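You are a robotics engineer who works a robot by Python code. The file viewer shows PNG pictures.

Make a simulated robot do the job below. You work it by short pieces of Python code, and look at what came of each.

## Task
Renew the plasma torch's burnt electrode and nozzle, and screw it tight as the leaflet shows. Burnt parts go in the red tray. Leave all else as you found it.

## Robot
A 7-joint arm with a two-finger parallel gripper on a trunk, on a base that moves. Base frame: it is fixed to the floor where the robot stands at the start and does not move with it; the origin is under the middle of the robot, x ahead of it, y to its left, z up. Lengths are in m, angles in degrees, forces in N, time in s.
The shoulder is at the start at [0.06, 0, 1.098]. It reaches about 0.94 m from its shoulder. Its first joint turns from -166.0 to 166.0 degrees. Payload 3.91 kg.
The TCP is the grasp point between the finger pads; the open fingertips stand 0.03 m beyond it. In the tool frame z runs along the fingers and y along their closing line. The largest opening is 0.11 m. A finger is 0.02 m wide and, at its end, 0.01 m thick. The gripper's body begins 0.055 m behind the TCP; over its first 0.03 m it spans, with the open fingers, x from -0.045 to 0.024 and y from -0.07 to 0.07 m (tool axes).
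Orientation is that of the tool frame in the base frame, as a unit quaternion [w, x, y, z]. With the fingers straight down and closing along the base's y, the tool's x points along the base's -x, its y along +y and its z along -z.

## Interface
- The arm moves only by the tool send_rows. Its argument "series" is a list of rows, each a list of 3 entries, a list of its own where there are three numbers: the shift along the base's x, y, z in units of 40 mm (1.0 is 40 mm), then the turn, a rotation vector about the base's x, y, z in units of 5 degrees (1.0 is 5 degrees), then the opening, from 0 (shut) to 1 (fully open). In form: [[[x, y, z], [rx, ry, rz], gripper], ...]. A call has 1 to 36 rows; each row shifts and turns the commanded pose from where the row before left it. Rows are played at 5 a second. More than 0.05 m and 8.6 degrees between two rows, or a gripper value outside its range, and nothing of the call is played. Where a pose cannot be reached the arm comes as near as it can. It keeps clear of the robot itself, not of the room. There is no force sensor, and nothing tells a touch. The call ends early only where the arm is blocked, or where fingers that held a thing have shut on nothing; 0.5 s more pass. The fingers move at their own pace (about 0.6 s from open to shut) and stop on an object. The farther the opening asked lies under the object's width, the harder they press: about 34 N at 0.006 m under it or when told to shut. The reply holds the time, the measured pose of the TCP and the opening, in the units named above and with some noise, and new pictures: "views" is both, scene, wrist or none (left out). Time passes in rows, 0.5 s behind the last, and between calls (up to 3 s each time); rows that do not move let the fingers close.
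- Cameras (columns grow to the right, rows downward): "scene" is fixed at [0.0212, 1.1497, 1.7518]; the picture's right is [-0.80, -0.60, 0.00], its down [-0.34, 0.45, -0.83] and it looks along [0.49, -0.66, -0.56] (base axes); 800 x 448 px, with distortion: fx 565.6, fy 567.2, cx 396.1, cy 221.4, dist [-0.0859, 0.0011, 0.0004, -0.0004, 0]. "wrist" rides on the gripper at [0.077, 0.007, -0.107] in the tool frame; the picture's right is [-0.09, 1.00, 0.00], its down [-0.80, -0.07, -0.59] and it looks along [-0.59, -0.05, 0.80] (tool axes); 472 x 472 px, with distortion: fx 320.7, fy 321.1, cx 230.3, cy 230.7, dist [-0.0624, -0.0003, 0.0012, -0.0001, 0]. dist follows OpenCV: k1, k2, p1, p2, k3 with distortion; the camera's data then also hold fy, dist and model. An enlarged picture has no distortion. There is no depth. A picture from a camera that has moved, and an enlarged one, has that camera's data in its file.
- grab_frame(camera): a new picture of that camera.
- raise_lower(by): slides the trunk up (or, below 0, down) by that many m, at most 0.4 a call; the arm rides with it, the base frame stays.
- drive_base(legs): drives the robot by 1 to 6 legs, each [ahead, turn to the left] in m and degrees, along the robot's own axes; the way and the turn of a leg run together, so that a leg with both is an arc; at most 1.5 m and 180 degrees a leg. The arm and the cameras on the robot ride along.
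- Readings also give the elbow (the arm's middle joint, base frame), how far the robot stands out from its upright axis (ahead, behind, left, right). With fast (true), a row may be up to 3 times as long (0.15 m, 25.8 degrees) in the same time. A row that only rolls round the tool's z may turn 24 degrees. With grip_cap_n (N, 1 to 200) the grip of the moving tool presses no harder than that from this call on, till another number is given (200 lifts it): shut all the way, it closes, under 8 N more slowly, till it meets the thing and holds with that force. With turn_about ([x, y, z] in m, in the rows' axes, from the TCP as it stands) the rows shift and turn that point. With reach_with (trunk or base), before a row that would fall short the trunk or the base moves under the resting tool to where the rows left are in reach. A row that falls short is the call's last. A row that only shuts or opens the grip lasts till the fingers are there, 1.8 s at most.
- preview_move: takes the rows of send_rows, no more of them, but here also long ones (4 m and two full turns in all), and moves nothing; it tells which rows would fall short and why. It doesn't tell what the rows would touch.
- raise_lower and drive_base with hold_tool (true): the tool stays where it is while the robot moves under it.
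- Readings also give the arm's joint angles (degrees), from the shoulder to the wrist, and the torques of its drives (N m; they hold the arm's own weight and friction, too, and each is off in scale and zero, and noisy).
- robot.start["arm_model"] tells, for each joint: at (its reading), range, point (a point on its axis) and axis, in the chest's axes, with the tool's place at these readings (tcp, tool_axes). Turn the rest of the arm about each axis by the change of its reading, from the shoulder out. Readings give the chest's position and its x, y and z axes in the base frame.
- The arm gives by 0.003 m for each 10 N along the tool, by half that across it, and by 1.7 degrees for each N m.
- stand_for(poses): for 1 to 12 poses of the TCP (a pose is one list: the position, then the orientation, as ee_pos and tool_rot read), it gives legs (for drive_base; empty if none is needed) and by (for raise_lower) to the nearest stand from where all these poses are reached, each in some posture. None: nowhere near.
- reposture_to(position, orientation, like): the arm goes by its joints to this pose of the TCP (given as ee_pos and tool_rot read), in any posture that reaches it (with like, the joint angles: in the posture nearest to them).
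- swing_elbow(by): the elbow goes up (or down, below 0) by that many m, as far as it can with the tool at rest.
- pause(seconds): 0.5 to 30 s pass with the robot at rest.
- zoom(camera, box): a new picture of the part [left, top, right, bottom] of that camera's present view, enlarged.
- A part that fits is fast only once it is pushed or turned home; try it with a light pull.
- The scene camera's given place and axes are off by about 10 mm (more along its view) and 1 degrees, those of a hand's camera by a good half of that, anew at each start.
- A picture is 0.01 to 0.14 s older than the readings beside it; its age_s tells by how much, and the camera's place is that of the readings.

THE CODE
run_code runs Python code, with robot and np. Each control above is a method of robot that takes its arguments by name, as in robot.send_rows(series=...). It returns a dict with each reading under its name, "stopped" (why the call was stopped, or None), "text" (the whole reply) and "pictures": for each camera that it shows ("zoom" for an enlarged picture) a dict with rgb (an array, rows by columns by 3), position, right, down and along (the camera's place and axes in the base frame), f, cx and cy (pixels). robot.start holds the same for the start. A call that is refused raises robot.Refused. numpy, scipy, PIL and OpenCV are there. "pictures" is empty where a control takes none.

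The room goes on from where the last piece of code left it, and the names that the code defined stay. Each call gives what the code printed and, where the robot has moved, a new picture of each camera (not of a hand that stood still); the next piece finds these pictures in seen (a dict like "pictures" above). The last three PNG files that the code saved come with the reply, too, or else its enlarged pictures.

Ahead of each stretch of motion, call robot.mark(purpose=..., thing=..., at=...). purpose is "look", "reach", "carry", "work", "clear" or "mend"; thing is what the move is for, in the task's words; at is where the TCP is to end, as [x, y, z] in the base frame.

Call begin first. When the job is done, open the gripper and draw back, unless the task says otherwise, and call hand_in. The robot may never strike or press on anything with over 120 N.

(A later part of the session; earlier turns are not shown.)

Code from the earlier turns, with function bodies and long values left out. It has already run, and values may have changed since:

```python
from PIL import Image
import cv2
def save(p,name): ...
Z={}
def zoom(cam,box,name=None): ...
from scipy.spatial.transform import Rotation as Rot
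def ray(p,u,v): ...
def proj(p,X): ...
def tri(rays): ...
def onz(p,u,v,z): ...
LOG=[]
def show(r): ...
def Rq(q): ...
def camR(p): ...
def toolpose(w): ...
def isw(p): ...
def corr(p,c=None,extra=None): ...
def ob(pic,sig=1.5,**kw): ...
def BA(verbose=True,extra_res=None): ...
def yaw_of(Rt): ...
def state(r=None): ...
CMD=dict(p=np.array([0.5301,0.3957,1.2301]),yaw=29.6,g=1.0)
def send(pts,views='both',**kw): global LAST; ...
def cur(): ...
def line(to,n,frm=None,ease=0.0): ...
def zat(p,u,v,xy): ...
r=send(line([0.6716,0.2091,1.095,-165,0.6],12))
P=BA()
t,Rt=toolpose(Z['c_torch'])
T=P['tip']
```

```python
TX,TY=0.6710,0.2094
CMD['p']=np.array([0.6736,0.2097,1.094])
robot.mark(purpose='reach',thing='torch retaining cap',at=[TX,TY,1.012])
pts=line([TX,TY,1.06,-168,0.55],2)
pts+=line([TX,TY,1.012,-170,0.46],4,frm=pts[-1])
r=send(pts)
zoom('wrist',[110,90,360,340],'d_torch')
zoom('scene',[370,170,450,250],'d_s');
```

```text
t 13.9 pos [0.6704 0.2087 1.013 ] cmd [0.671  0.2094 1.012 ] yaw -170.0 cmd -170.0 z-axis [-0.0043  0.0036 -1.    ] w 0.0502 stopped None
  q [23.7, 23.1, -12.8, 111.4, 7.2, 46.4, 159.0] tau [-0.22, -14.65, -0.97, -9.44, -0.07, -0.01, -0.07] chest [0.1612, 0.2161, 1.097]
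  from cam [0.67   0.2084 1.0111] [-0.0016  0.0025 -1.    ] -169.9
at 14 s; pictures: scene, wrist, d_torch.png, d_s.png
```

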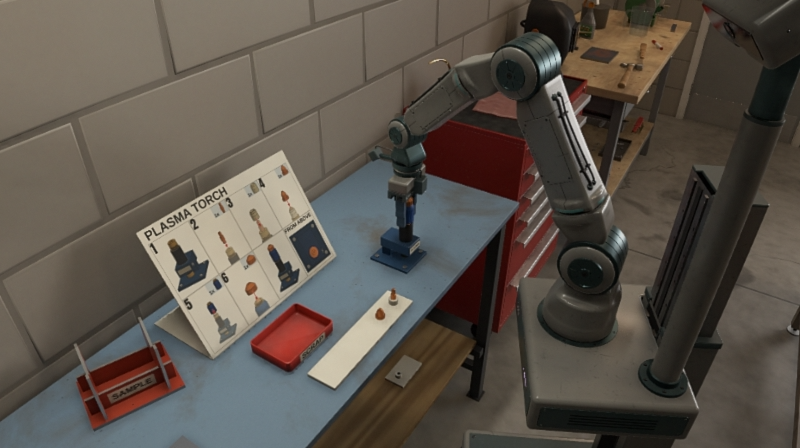

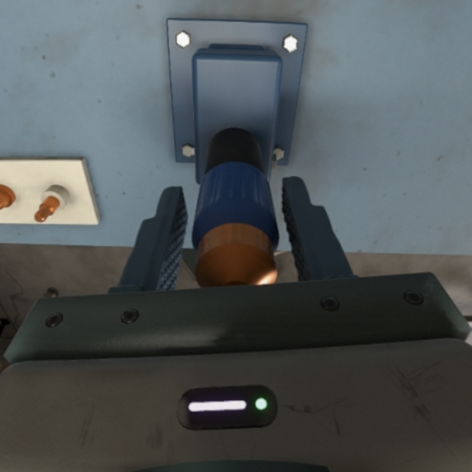

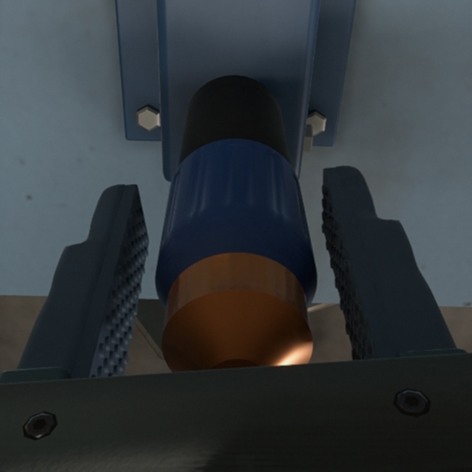

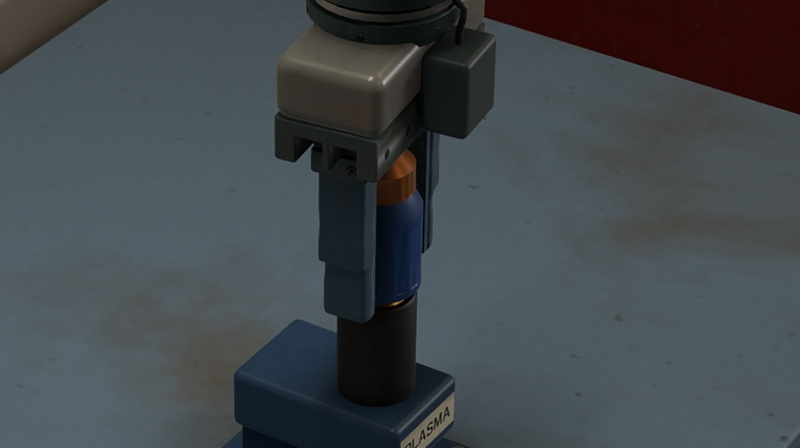

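```python
robot.mark(purpose='work',thing='unscrew the torch retaining cap',at=[TX,TY,1.014])
pts=[[TX,TY,1.012,-170,0.0]]
pts+=line([TX,TY,1.0122,-125,0],6,frm=pts[-1])
r=send(pts)
zoom('wrist',[110,90,360,340],'e_torch')
zoom('scene',[370,170,450,250],'e_s');
```

```text
t 16.0 pos [0.6705 0.2086 1.0143] cmd [0.671  0.2094 1.0122] yaw -125.1 cmd -125.0 z-axis [-0.0027  0.0009 -1.    ] w 0.0372 stopped None
  q [30.5, 22.7, -4.5, 111.3, 2.4, 46.3, 118.4] tau [-0.95, -13.9, 1.57, -8.53, 0.14, 0.36, -0.11] chest [0.1614, 0.2158, 1.097]
  from cam [0.6705 0.2095 1.0109] [-0.0027  0.0005 -1.    ] -125.0
at 16 s; pictures: scene, wrist, e_torch.png, e_s.png
```

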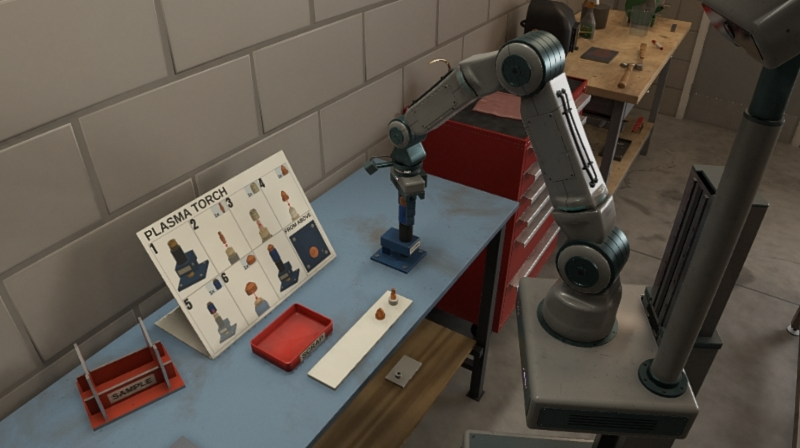

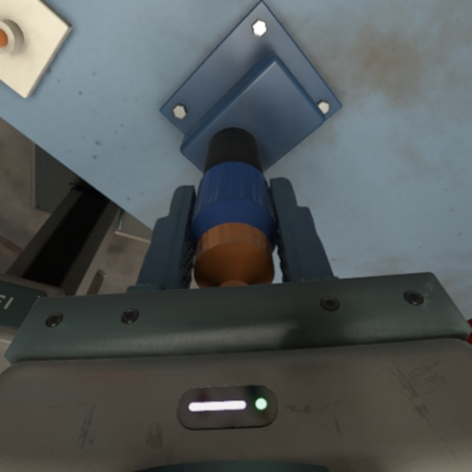

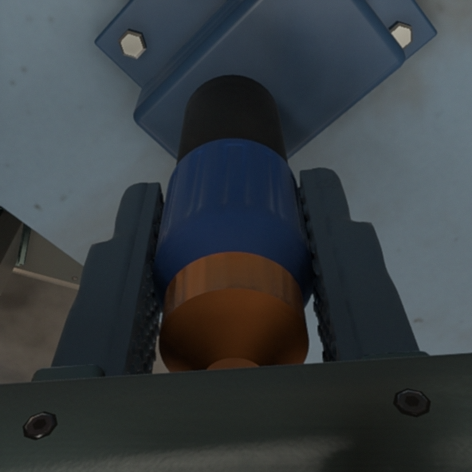

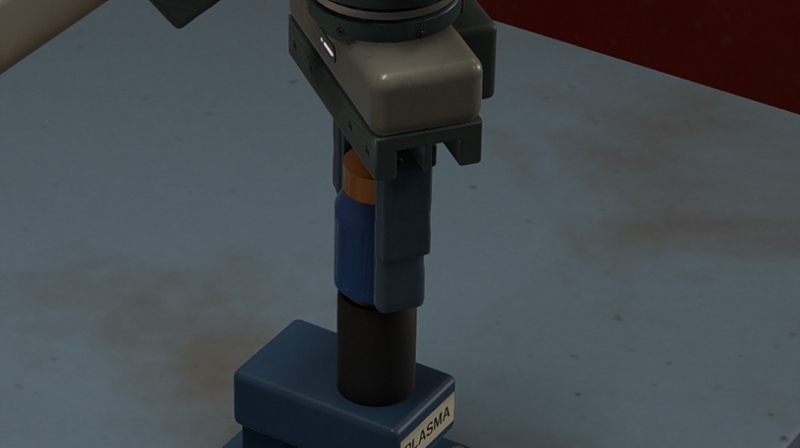

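```python
pts=line([TX,TY,1.0142,158,0],16)
try:
    r=send(pts)
except robot.Refused as e:
    print('refused',e)
    pts=[]
    y=-125;z=1.0122
    for k in range(2):
        z+=0.001;y+=8;pts.append([TX,TY,z,y,0])
        for i in range(7):
            y+=19.07;pts.append([TX,TY,z,y,0])
    r=send(pts)
zoom('wrist',[110,90,360,340],'f_torch')
zoom('scene',[385,188,429,232],'f_s');
```

```text
t 19.5 pos [0.6696 0.2105 1.0136] cmd [0.671  0.2094 1.0142] yaw 158.0 cmd 158.0 z-axis [-0.0016  0.0023 -1.    ] w 0.0372 stopped None
  q [80.2, 36.6, 61.0, 111.4, -39.0, 55.7, -128.6] tau [-0.14, -13.62, 8.2, -9.64, -0.19, -0.29, -0.1] chest [0.1613, 0.216, 1.0971]
  from cam [0.6689 0.2103 1.0128] [-0.0005  0.0014 -1.    ] 157.9
at 20 s; pictures: scene, wrist, f_torch.png, f_s.png
```

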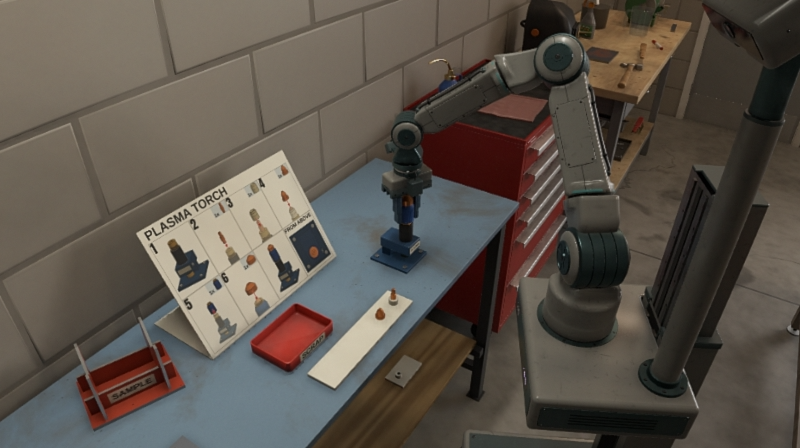

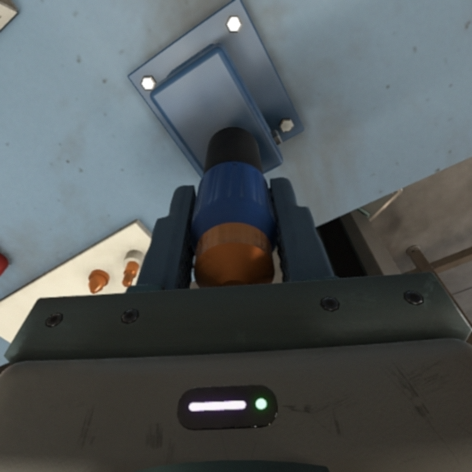

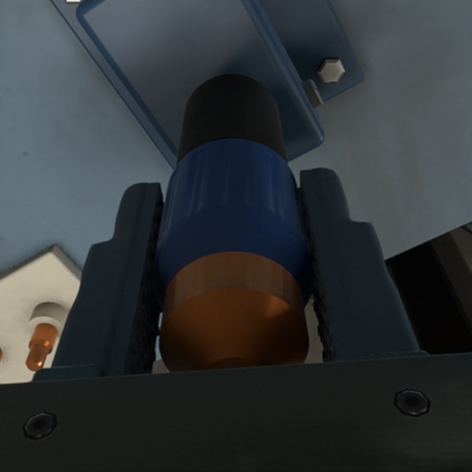

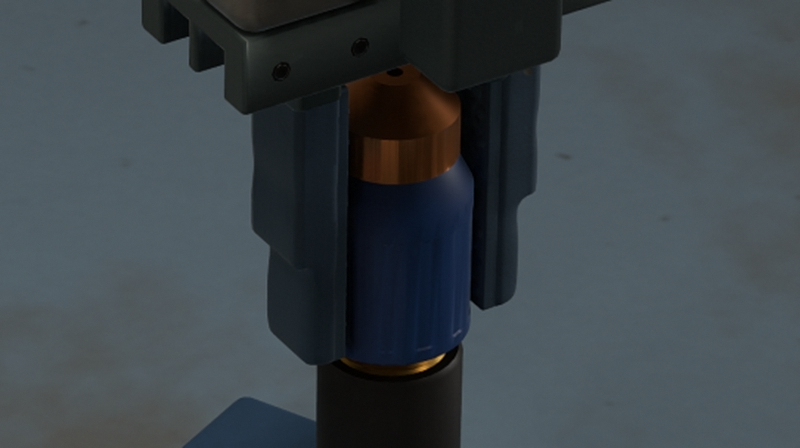

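```python
def shield_edge(p,c0=388,c1=402):
    a=p['rgb'].astype(float)[:,c0:c1].mean(1); s=(a[:,0]-a[:,2])
    out=[]
    for v in range(20,300):
        if s[v]>0 and s[v+1]<=0 and s[v-6]>10 and s[v+8]<-5: out.append(v+s[v]/(s[v]-s[v+1]))
    return out
def rise(p):
    e=shield_edge(p); e0=shield_edge(Z['ref_s'])[0]
    k=(proj(corr(p),[TX,TY,1.025])[1]-proj(corr(p),[TX,TY,1.026])[1])
    return [(e0-x)/k for x in e]
print(rise(Z['f_s']))
r=send(line([TX,TY,1.0170,194,0],5))
print(rise(zoom('scene',[385,188,429,232],'g_s')))
```

```text
[np.float64(1.3240334606491668)]
t 20.9 pos [0.6696 0.21   1.0138] cmd [0.671  0.2094 1.017 ] yaw -166.2 cmd 194.0 z-axis [ 0.  0. -1.] w 0.0372 stopped None
  q [84.4, 42.2, 68.9, 111.4, -46.0, 60.3, -158.9] tau [0.02, -15.59, 11.31, -11.9, -0.28, -0.18, -0.08] chest [0.1616, 0.216, 1.0971]
  from cam [0.6696 0.2102 1.0132] [-0.0023  0.0013 -1.    ] -166.1
[]
at 21 s; pictures: scene, wrist, g_s.png
```

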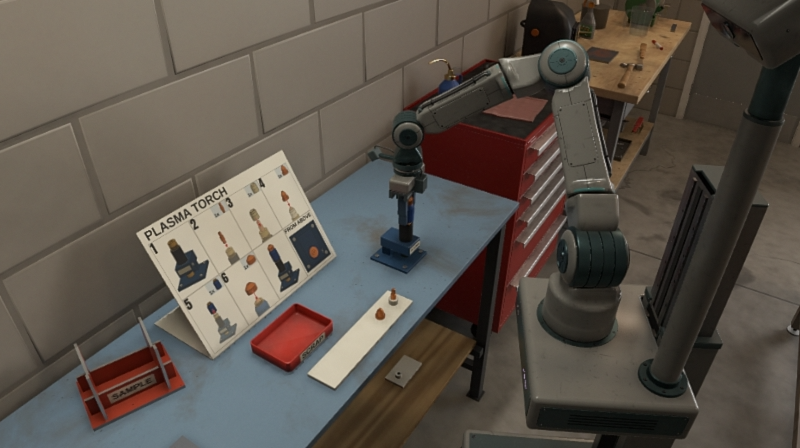

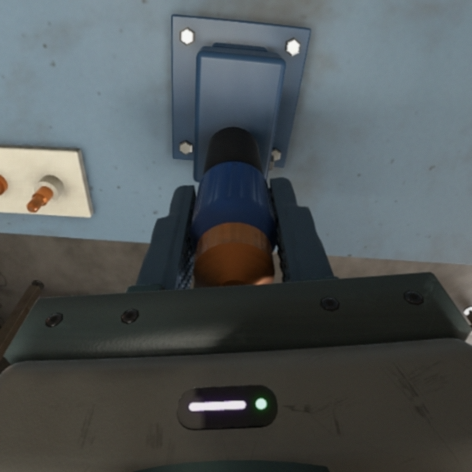

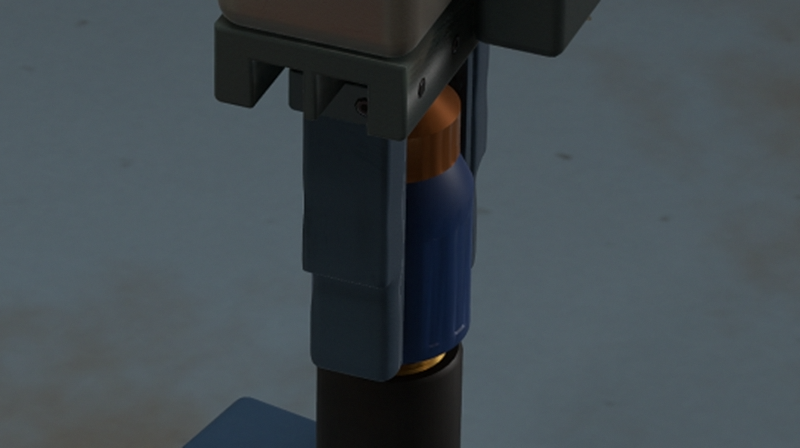

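```python
TURN=364
robot.mark(purpose='work',thing='unscrew the torch retaining cap',at=[TX,TY,1.0135])
pts=[[TX,TY,1.0140,194,0.44]]
pts+=line([TX+0.0005,TY,1.0140,-168,0.44],17,frm=pts[-1])
r=send(pts)
print(shield_edge(Z['ref_s'],420,430),shield_edge(Z['g_s'],420,430),shield_edge(zoom('scene',[385,188,429,232],'h_s'),420,430))
```

```text
t 25.0 pos [0.6697 0.2082 1.0136] cmd [0.6715 0.2094 1.014 ] yaw -168.2 cmd -168.0 z-axis [ 0.002   0.0002 -1.    ] w 0.048 stopped None
  q [23.8, 22.9, -12.7, 111.4, 6.8, 46.5, 157.6] tau [-0.3, -14.35, -0.39, -9.59, -0.01, 0.0, -0.06] chest [0.1613, 0.216, 1.0974]
  from cam [0.6691 0.2096 1.0139] [ 0.0001 -0.0005 -1.    ] -168.1
[np.float64(185.68965517241378)] [np.float64(180.06542056074767)] [np.float64(180.1865671641791)]
at 25 s; pictures: scene, wrist, h_s.png
```

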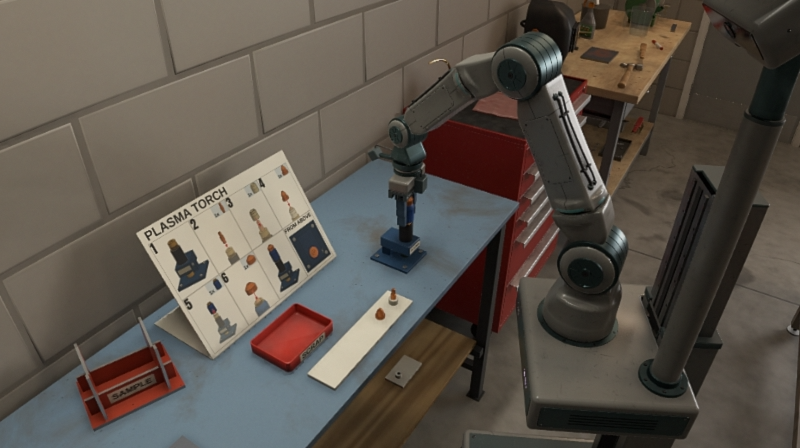

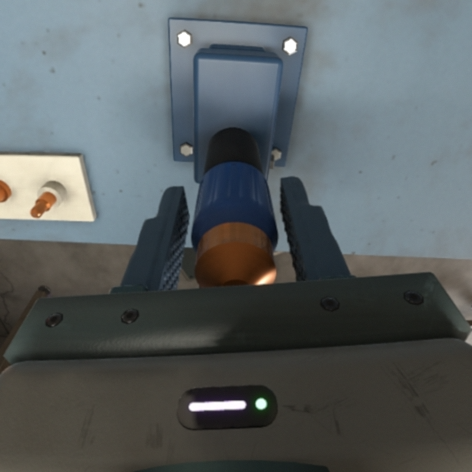

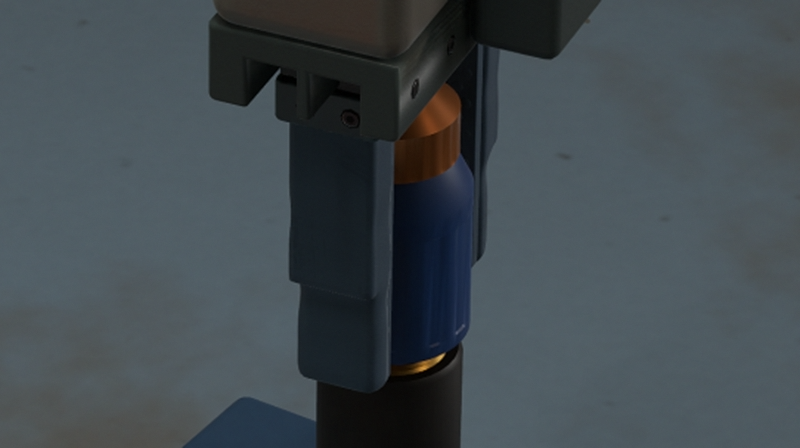

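```python
X1=TX+0.0015;Y1=TY+0.0003
pts=[[X1,Y1,1.0140,-168,0.36],[X1,Y1,1.0140,-168,0.0]]
pts+=line([X1,Y1,1.0170,28,0],10,frm=pts[-1])
r=send(pts)
print(shield_edge(zoom('scene',[385,188,429,232],'h_s'),420,430))
```

```text
t 28.2 pos [0.6712 0.2095 1.015 ] cmd [0.6725 0.2097 1.017 ] yaw 28.1 cmd 28.0 z-axis [-0.0019 -0.0005 -1.    ] w 0.037 stopped None
  q [59.3, 25.2, 31.2, 111.2, -17.2, 48.2, -17.6] tau [-0.77, -15.18, 5.05, -12.48, 0.11, -0.74, -0.09] chest [0.1605, 0.2161, 1.0971]
  from cam [0.6701 0.2093 1.0142] [-0.0011 -0.0013 -1.    ] 28.2
[]
at 28 s; pictures: scene, wrist, h_s.png
```

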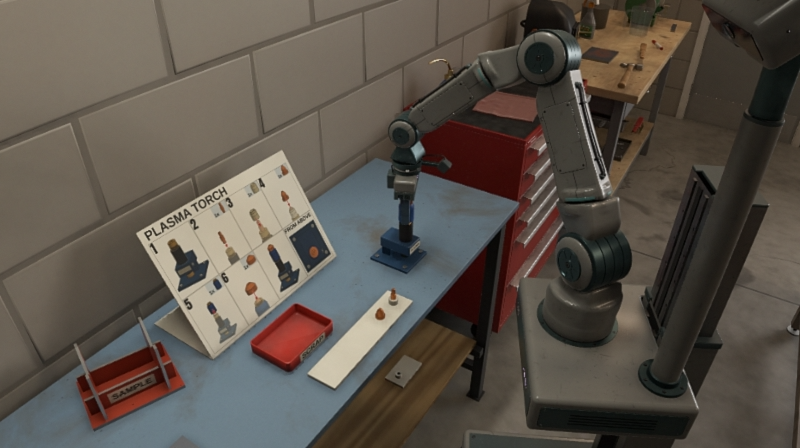

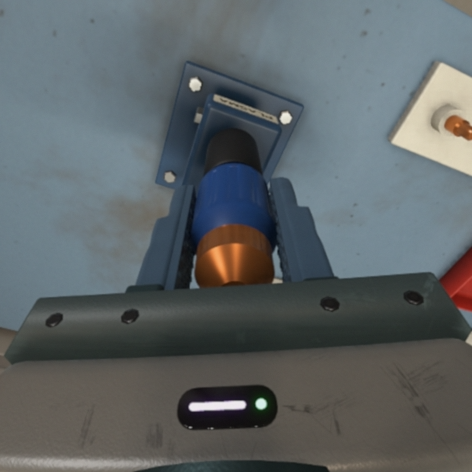

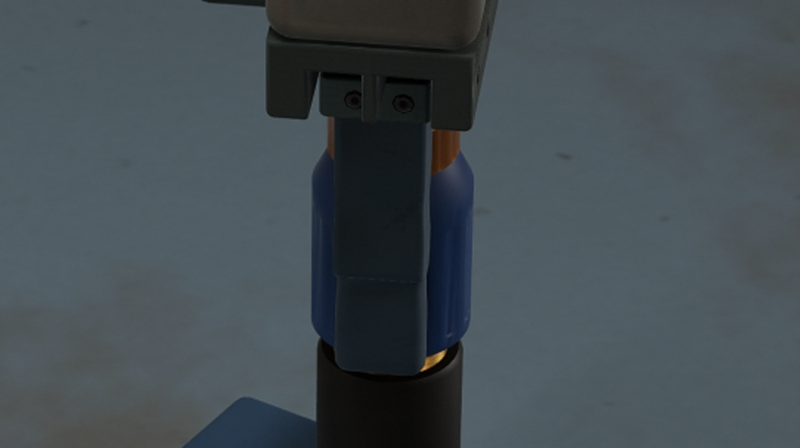

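```python
r=send(line([TX+0.001,TY,1.0185,198,0],9))
print(shield_edge(zoom('scene',[385,188,429,232],'h_s'),420,430))
```

```text
t 30.3 pos [0.672  0.2106 1.0174] cmd [0.672  0.2094 1.0185] yaw -161.8 cmd 198.0 z-axis [ 0.  0. -1.] w 0.037 stopped None
  q [84.7, 42.7, 70.0, 111.1, -46.8, 61.2, -162.6] tau [-1.12, -15.19, 11.79, -10.72, 0.17, -0.2, -0.08] chest [0.1612, 0.2164, 1.0966]
  from cam [0.6702 0.2109 1.0168] [-0.0004  0.0013 -1.    ] -161.8
[np.float64(174.62698412698413)]
at 30 s; pictures: scene, wrist, h_s.png
```

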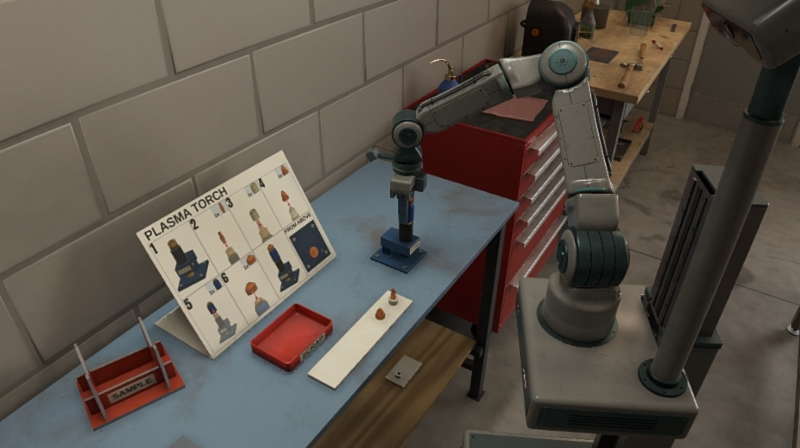

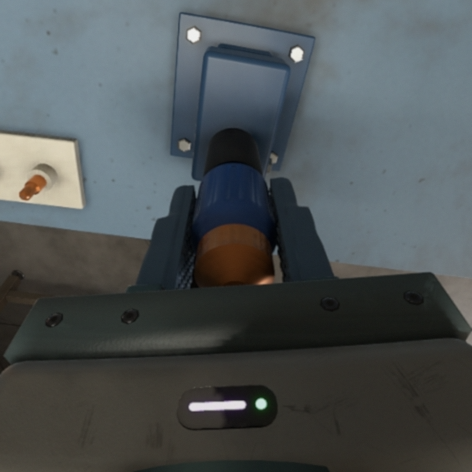

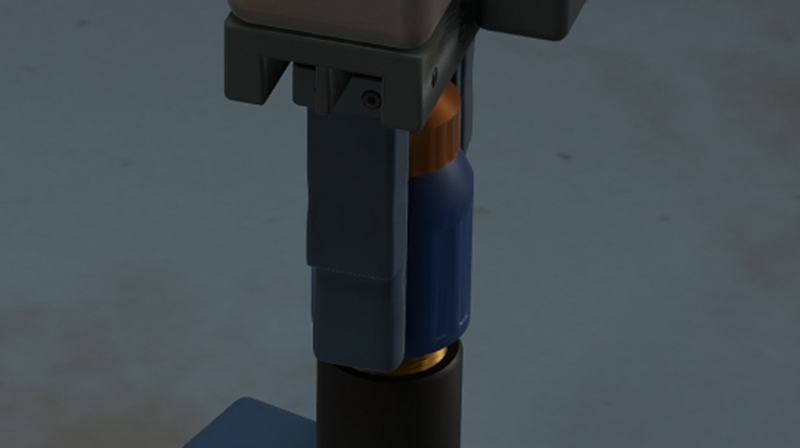

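```python
r=send(line([TX+0.001,TY,1.0210,198,0],2))
print(shield_edge(zoom('scene',[385,188,429,232],'h_s'),420,430))
```

```text
t 30.9 pos [0.672  0.2106 1.0174] cmd [0.672  0.2094 1.021 ] yaw -161.9 cmd 198.0 z-axis [ 0.  0. -1.] w 0.037 stopped None
  q [84.8, 42.6, 70.0, 111.2, -46.6, 61.1, -162.6] tau [-0.14, -17.47, 13.18, -10.97, 0.25, 0.29, 0.0] chest [0.1617, 0.2165, 1.0964]
  from cam [0.6719 0.2101 1.0152] [ 0.0014  0.0008 -1.    ] -162.0
[np.float64(174.65151515151516)]
at 31 s; pictures: scene, wrist, h_s.png
```

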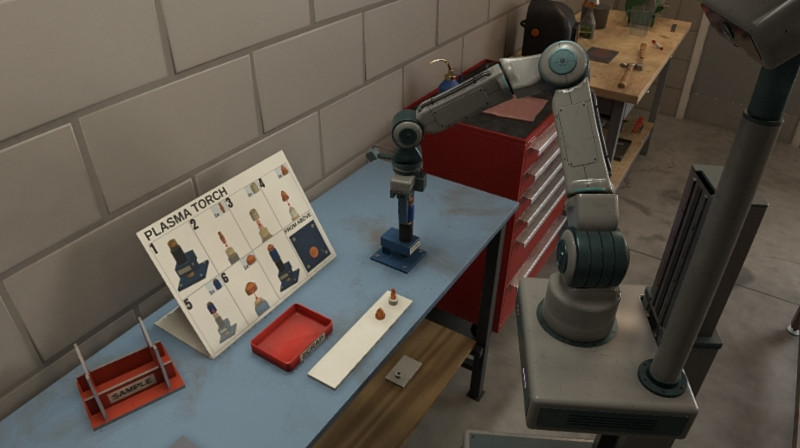

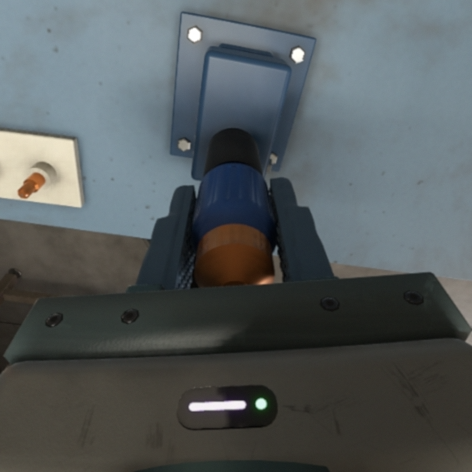

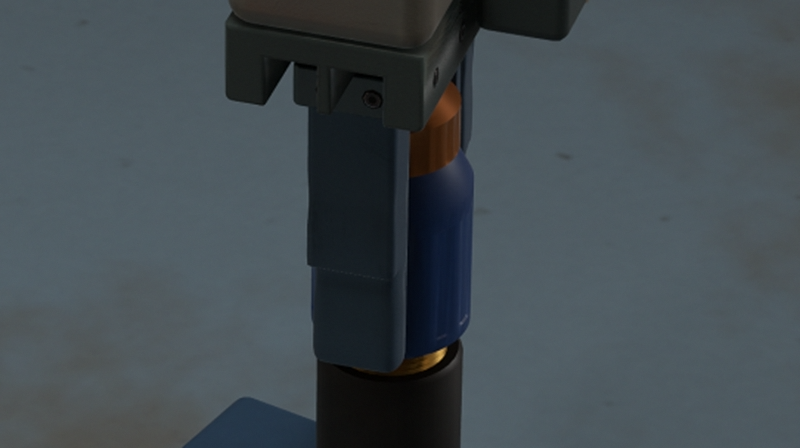

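```python
TURN=730
pts=[[TX+0.001,TY,1.0160,198,0.44]]
pts+=line([X1,Y1,1.0155,-168,0.44],17,frm=pts[-1])
pts+=[[X1,Y1,1.0155,-168,0.0]]
pts+=line([TX+0.001,Y1,1.0195,0,0],9,frm=pts[-1])
r=send(pts)
print(shield_edge(zoom('scene',[385,188,429,232],'h_s'),420,430))
```

```text
t 37.5 pos [0.6715 0.2089 1.0167] cmd [0.672  0.2097 1.0195] yaw 0.3 cmd 0.0 z-axis [ 0.002  0.002 -1.   ] w 0.0375 stopped None
  q [53.0, 23.7, 23.1, 111.2, -12.2, 47.4, 6.0] tau [-0.68, -15.7, 3.41, -9.43, 0.13, 1.05, -0.11] chest [0.1613, 0.2163, 1.0987]
  from cam [0.6694 0.2094 1.0174] [-0.0007  0.0021 -1.    ] 0.3
[np.float64(172.18939393939394)]
at 38 s; pictures: scene, wrist, h_s.png
```

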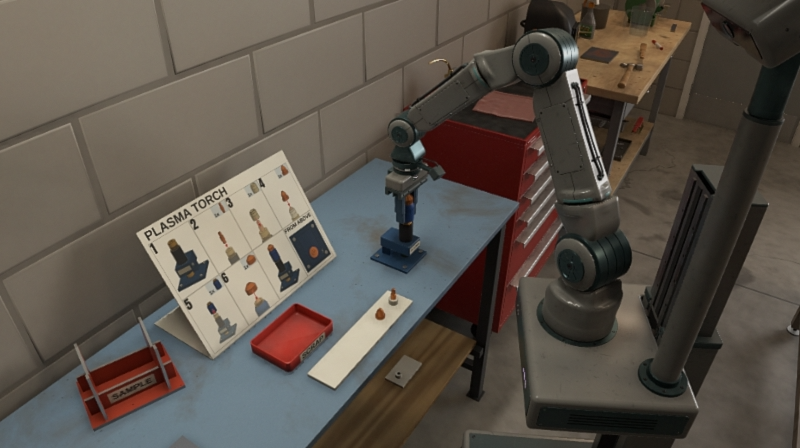

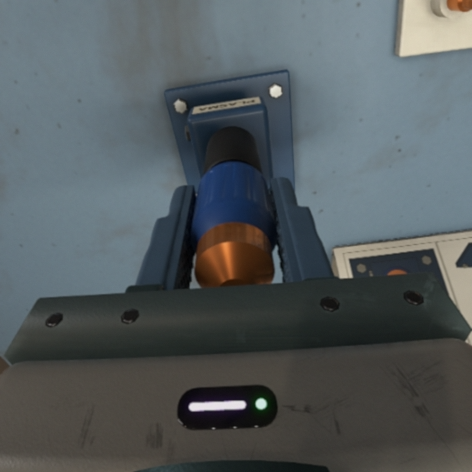

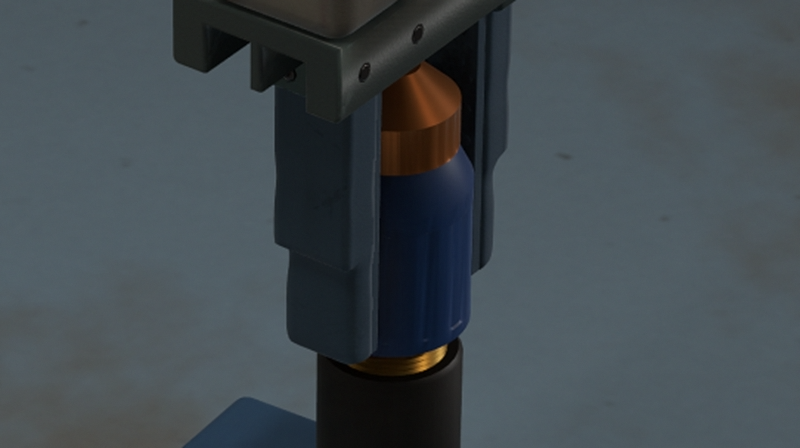

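```python
r=send(line([TX+0.001,Y1,1.0203,110,0],6))
print(shield_edge(zoom('scene',[385,188,429,232],'h_s'),420,430))
```

```text
t 39.1 pos [0.6714 0.209  1.0172] cmd [0.672  0.2097 1.0203] yaw 110.1 cmd 110.0 z-axis [ 0. -0. -1.] w 0.0375 stopped None
  q [72.4, 30.1, 48.8, 111.2, -28.8, 51.7, -89.4] tau [-0.29, -14.83, 6.59, -9.4, 0.16, 0.74, -0.12] chest [0.1613, 0.2164, 1.0987]
  from cam [0.6708 0.2101 1.0166] [-0.0007 -0.0017 -1.    ] 110.1
[np.float64(171.07954545454547)]
at 39 s; pictures: scene, wrist, h_s.png
```

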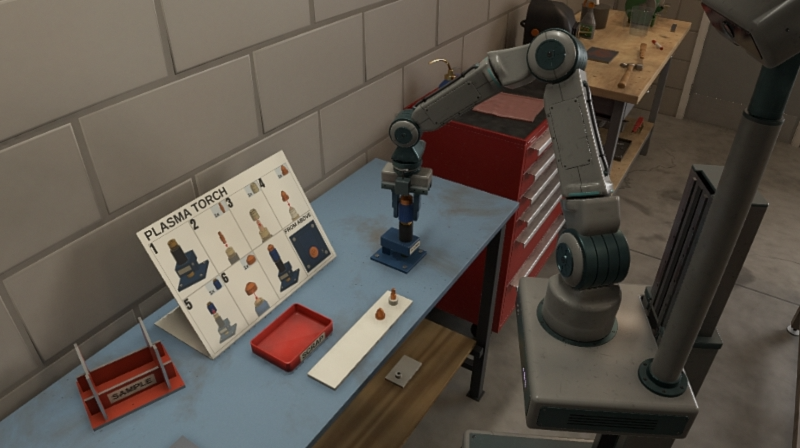

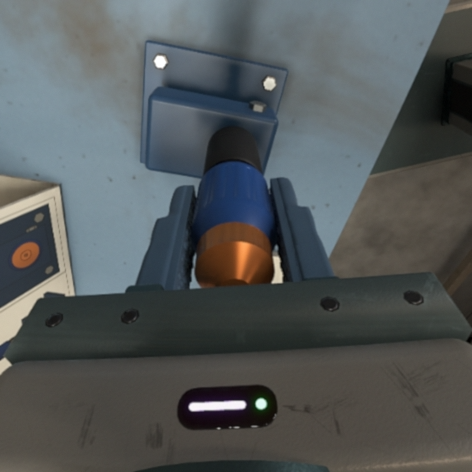

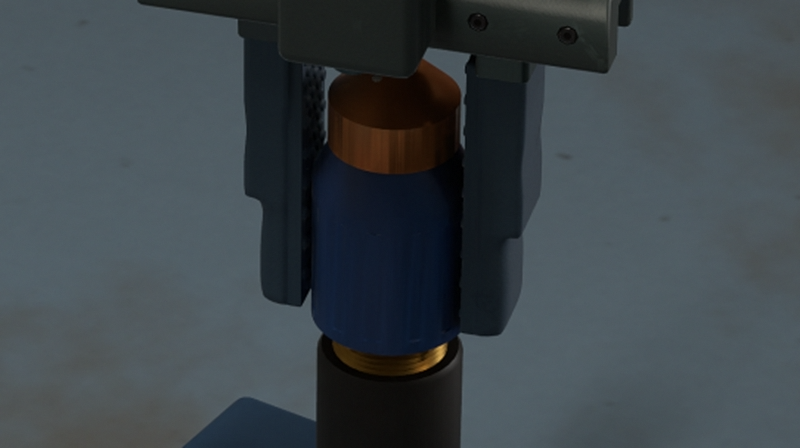

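```python
r=send(line([TX+0.001,TY,1.0215,198,0],5))
print(shield_edge(zoom('scene',[385,188,429,232],'h_s'),420,430))
```

```text
t 40.5 pos [0.6705 0.2092 1.0192] cmd [0.672  0.2094 1.0215] yaw -161.8 cmd 198.0 z-axis [ 0.0003 -0.002  -1.    ] w 0.0375 stopped None
  q [84.7, 41.9, 69.5, 111.3, -45.9, 60.7, -163.2] tau [-0.93, -15.75, 10.84, -8.9, 0.3, 0.76, -0.05] chest [0.1615, 0.2164, 1.0982]
  from cam [0.6711 0.2102 1.0175] [ 0.0015 -0.0015 -1.    ] -161.8
[np.float64(169.3923076923077)]
at 41 s; pictures: scene, wrist, h_s.png
```

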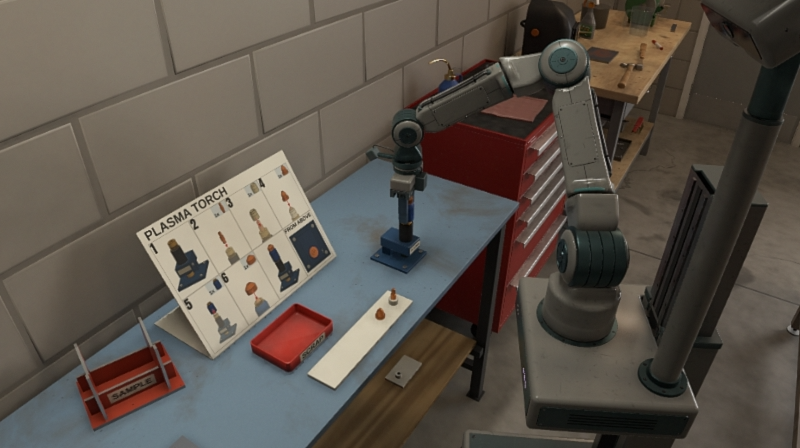

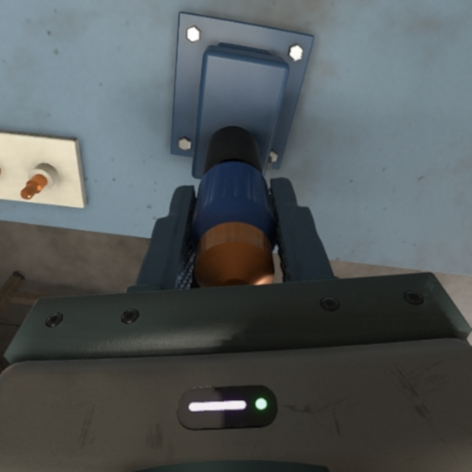

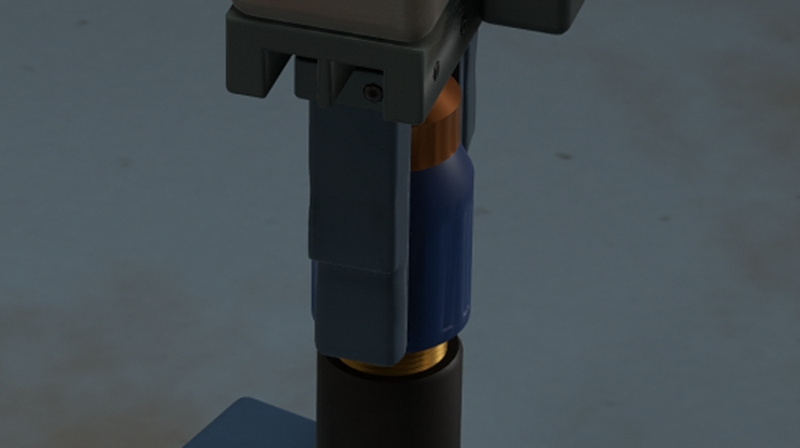

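```python
AM=robot.start['arm_model']
def fk(q):
    R=np.eye(3);t=np.zeros(3);pts=[];axs=[];Rs=[]
    for i in range(7):
        a=np.array(AM['axis'][i]);p=np.array(AM['point'][i])
        pts.append(R@p+t);axs.append(R@a)
        Ri=Rot.from_rotvec(a/np.linalg.norm(a)*np.radians(q[i]-AM['at'][i])).as_matrix()
        t=R@(p-Ri@p)+t;R=R@Ri;Rs.append(R)
    return np.array(pts),np.array(axs),R@np.array(AM['tcp'])+t
def Jp(pts,axs,X,n=7):
    J=np.cross(axs,X-pts); J[n:]=0; return J  # 7x3
def gfeat(q):
    pts,axs,tcp=fk(q)
    return np.stack([Jp(pts,axs,pts[3],3)[:,2],Jp(pts,axs,pts[5],5)[:,2]],1)
FREE=[robot.start,LOG[0],LOG[1],LOG[2],LOG[3],LOG[7]]
def fitg():
    global GM,GB
    A=np.vstack([np.c_[gfeat(f['joint angles']),np.eye(7)] for f in FREE]+[np.c_[np.zeros((7,2)),np.eye(7)*0.7]]);b=np.r_[np.concatenate([f['joint torques'] for f in FREE]),np.zeros(7)]
    x=np.linalg.lstsq(A,b,rcond=None)[0];GM=x[:2];GB=x[2:];print(x,np.std(A@x-b))
fitg()
def force(r,dz=0.02):
    q=r['joint angles'];pts,axs,tcp=fk(q)
    d=np.array(r['joint torques'])-gfeat(q)@GM-GB
    J=Jp(pts,axs,tcp-[0,0,dz]);W=np.array([1,1,1,1,3,3,3.])
    F=np.linalg.lstsq(J*W[:,None],d*W,rcond=None)[0]
    return np.array(r['chest axes']).T@F,d
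for l in LOG[1:]: print(l['cmd'][2:],l['ee_pos'][2],*force(l))
```

```text
[24.1867 26.0724 -0.381   1.6822  0.1829 -1.9458 -0.0807 -0.0632 -0.0478] 0.3003808432922787
[  1.17 -70.     0.85] 1.1698 [ 0.1748  0.1882 -0.2523] [-0.2879  0.1435  0.1484 -0.0168 -0.03   -0.0368 -0.0322]
[   1.095 -165.       0.6  ] 1.0944 [ 0.1258 -0.1294 -0.0756] [-0.0676 -0.0563 -0.0932  0.103  -0.0399 -0.0568 -0.0322]
[   1.012 -170.       0.46 ] 1.013 [-0.1243 -0.2053  0.5806] [ 0.1624 -0.1392 -0.2171 -0.2721  0.0102  0.0532 -0.0222]
[   1.0122 -125.        0.    ] 1.0143 [-1.4068  2.214  -0.9787] [-0.5676  0.7582  1.7137  0.6665  0.2202  0.4232 -0.0622]
[  1.0142 158.       0.    ] 1.0136 [0.8891 0.6787 5.1005] [ 0.2422 -1.1669  2.408  -1.2834 -0.1099 -0.2268 -0.0522]
[  1.017 194.      0.   ] 1.0138 [ 1.2431 -0.031  14.0445] [ 0.4022 -3.1953  4.3861 -3.9786 -0.1999 -0.1168 -0.0322]
[   1.014 -168.       0.44 ] 1.0136 [0.0742 0.3605 0.134 ] [ 0.0824  0.1253  0.3481 -0.4028  0.0702  0.0632 -0.0122]
[ 1.017 28.     0.   ] 1.015 [3.3946 2.0518 4.6632] [-0.3877 -1.413   2.4932 -3.3822  0.1902 -0.6768 -0.0422]
[  1.0185 198.       0.    ] 1.0174 [-0.1637  2.0696 13.0626] [-0.7378 -2.8182  4.7443 -2.807   0.2501 -0.1368 -0.0322]
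[  1.021 198.      0.   ] 1.0174 [-2.6507  1.0596 20.3504] [ 0.2422 -5.1268  6.1499 -3.0521  0.3301  0.3532  0.0478]
[1.0195 0.     0.    ] 1.0167 [-4.5239  1.4896  5.9529] [-0.2977 -1.5965  1.5301 -0.2492  0.2102  1.1132 -0.0622]
[  1.0203 110.       0.    ] 1.0172 [-3.7551  0.9659  7.9379] [ 0.0923 -1.9937  2.3453 -0.5734  0.2401  0.8032 -0.0722]
[  1.0215 198.       0.    ] 1.0192 [-4.5336  0.833  13.8747] [-0.5478 -3.4735  3.9257 -0.9216  0.3801  0.8232 -0.0022]
at 41 s; pictures: none, as the robot has not moved
```

```python
TURN=1096
def stroke_out(z0):
    pts=[[TX+0.001,TY,z0+0.0005,198,0.44]]
    pts+=line([TX+0.0012,Y1,z0,-168,0.44],16,frm=pts[-1])
    pts+=[[TX+0.0012,Y1,z0,-168,0.0]]
    pts+=line([TX+0.001,TY,z0+0.0055,198,0],17,frm=pts[-1])
    r=send(pts)
    e=shield_edge(zoom('scene',[385,188,429,232],'h_s'),420,430)
    print('rise',[(185.69-x)/3.63 for x in e],'F',force(r)[0])
    return r
r=stroke_out(1.017)
```

```text
t 48.6 pos [0.6678 0.2091 1.0231] cmd [0.672  0.2094 1.0225] yaw -162.2 cmd 198.0 z-axis [ 0.004   0.0006 -1.    ] w 0.0372 stopped None
  q [84.6, 40.5, 68.8, 111.3, -44.4, 60.2, -164.2] tau [-0.39, -13.02, 8.46, -7.96, -0.14, -0.1, -0.06] chest [0.1609, 0.2157, 1.0986]
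  from cam [0.6688 0.2104 1.0221] [ 0.0039 -0.0021 -1.    ] -162.0
rise [np.float64(9.711130443187855)] F [-0.3614  0.6393  3.3636]
at 49 s; pictures: scene, wrist, h_s.png
```

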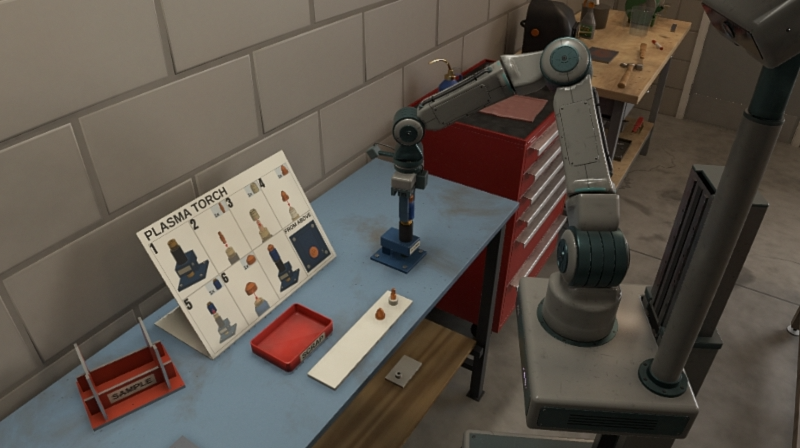

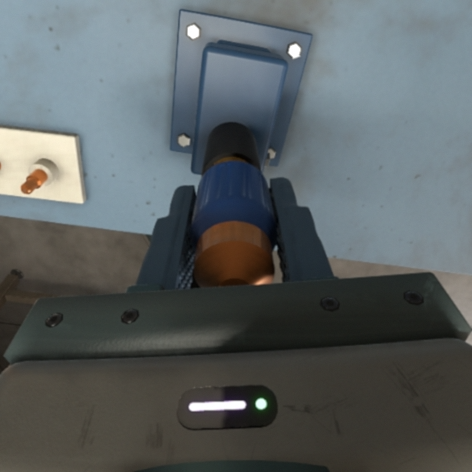

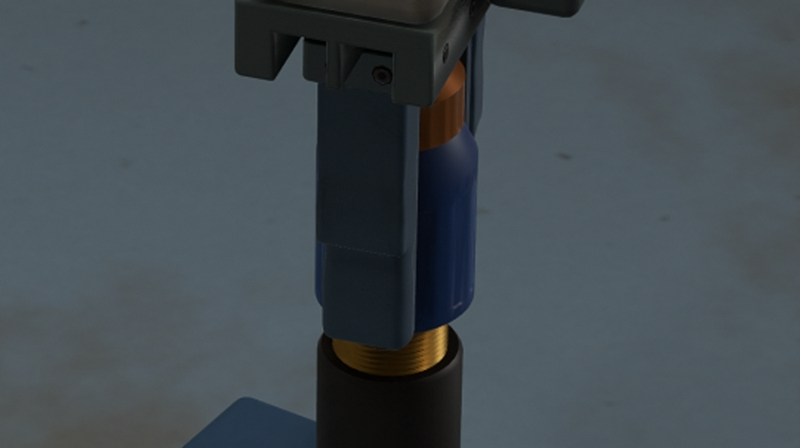

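```python
zoom('wrist',[110,90,360,340],'cap_in_hand')
CAPXY=np.array([0.5790,0.5750])
robot.mark(purpose='carry',thing='torch retaining cap with shield',at=[0.579,0.575,0.901])
pts=line([TX+0.0025,TY,1.032,196,0],2)
pts+=line([TX+0.0025,TY,1.100,170,0],6,frm=pts[-1])
r=send(pts); print(force(r)[0])
zoom('scene',[380,170,440,235],'i_s');zoom('wrist',[150,50,330,230],'i_w');
```

```text
t 50.6 pos [0.6708 0.2095 1.102 ] cmd [0.6735 0.2094 1.1   ] yaw 170.2 cmd 170.0 z-axis [ 0.0005  0.006  -1.    ] w 0.0372 stopped None
  q [86.4, 31.8, 70.3, 105.1, -32.4, 66.8, -145.8] tau [-0.38, -11.57, 7.06, -10.23, -0.06, -0.03, -0.08] chest [0.1607, 0.2158, 1.0983]
  from cam [0.673  0.2094 1.1004] [ 0.0023  0.0062 -1.    ] 170.2
[-0.2592  0.4074  3.7854]
at 51 s; pictures: scene, wrist, cap_in_hand.png, i_s.png, i_w.png
```

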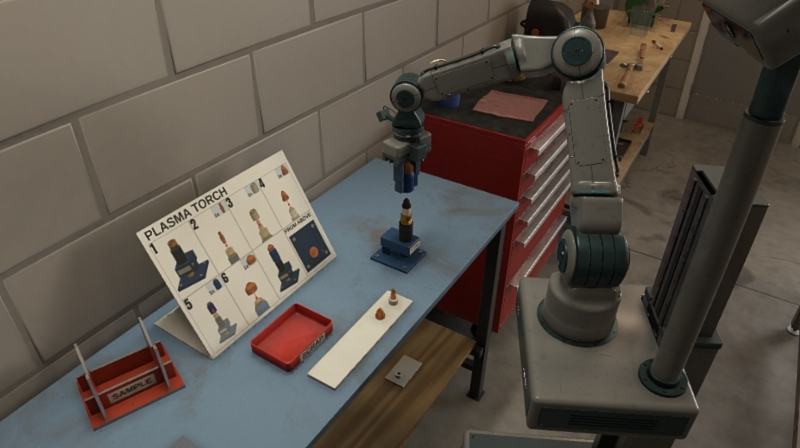

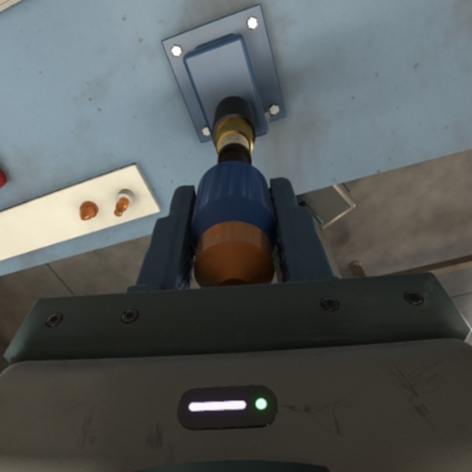

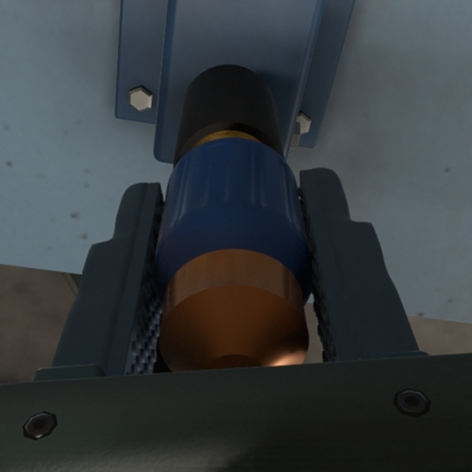

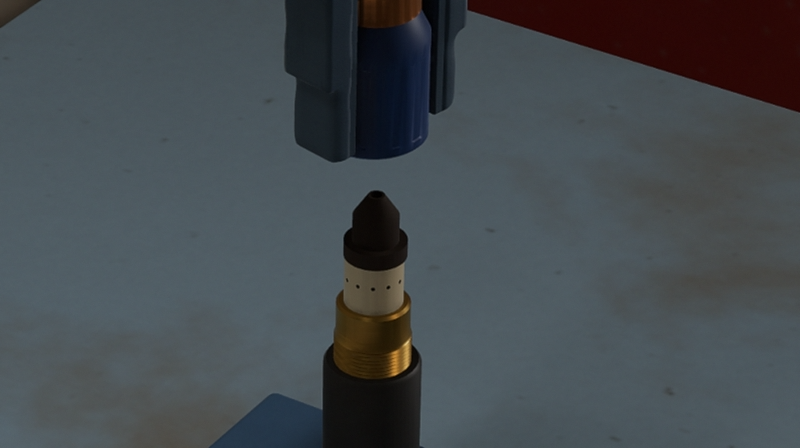

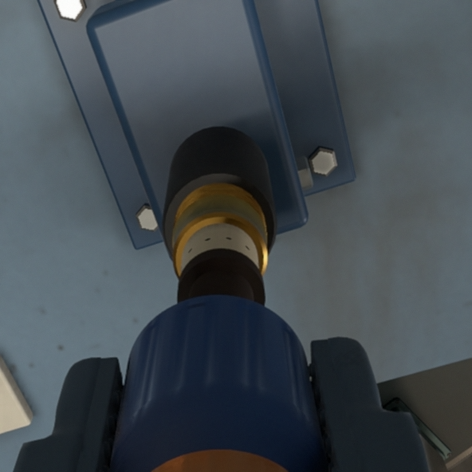

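```python
def circ(c,rad,R=np.eye(3),n=48):
    a=np.linspace(0,2*np.pi,n+1); return np.array(c)+(np.stack([np.cos(a),np.sin(a),0*a],1)*rad)@R.T
def overlay(p,circles,name,scale=2,crop=None,gain=1.6,dots=True):
    im=np.clip(p['rgb'].astype(float)*gain,0,255).astype(np.uint8)
    im=cv2.resize(im,None,fx=scale,fy=scale,interpolation=cv2.INTER_CUBIC)
    cp=corr(p)
    for C in circles:
        uv=(np.atleast_2d(proj(cp,C))+0.5)*scale-0.5
        for u,v in uv: cv2.circle(im,(int(round(u)),int(round(v))),1,(0,255,0),-1)
    if crop: im=im[crop[1]*scale:crop[3]*scale,crop[0]*scale:crop[2]*scale]
    Image.fromarray(im).save(name+'.png')
def zavg(cam,box,name=None,n=3):
    ps=[zoom(cam,box) for i in range(n)]
    p=dict(ps[0]);p['rgb']=np.mean([q['rgb'].astype(float) for q in ps],0)
    if name: Z[name]=p
    return p
SB=[385,188,429,232]
p=zavg('scene',SB,'st_noz')
overlay(p,[circ([TX,TY,z],rr) for z,rr in [(1.040,0.003),(1.031,0.0085),(1.018,0.0115),(1.012,0.0115),(0.993,0.011),(0.992,0.0135),(0.9705,0.0175)]],'o1',scale=3,crop=(280,50,520,400),gain=2.2)
t,Rt=toolpose(Z['i_w'])
overlay(Z['i_w'],[circ(t+Rt@[0,0,z],rr,Rt) for z,rr in [(0.035,0.0185)]],'o2')
overlay(Z['i_s'],[circ(t+Rt@[0,0,z],rr,Rt) for z,rr in [(0.037,0.018),(-0.0125,0.0155)]],'o3',crop=(250,0,520,250),scale=3,gain=2.2)
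```

```text
at 51 s; pictures: o1.png, o2.png, o3.png
```

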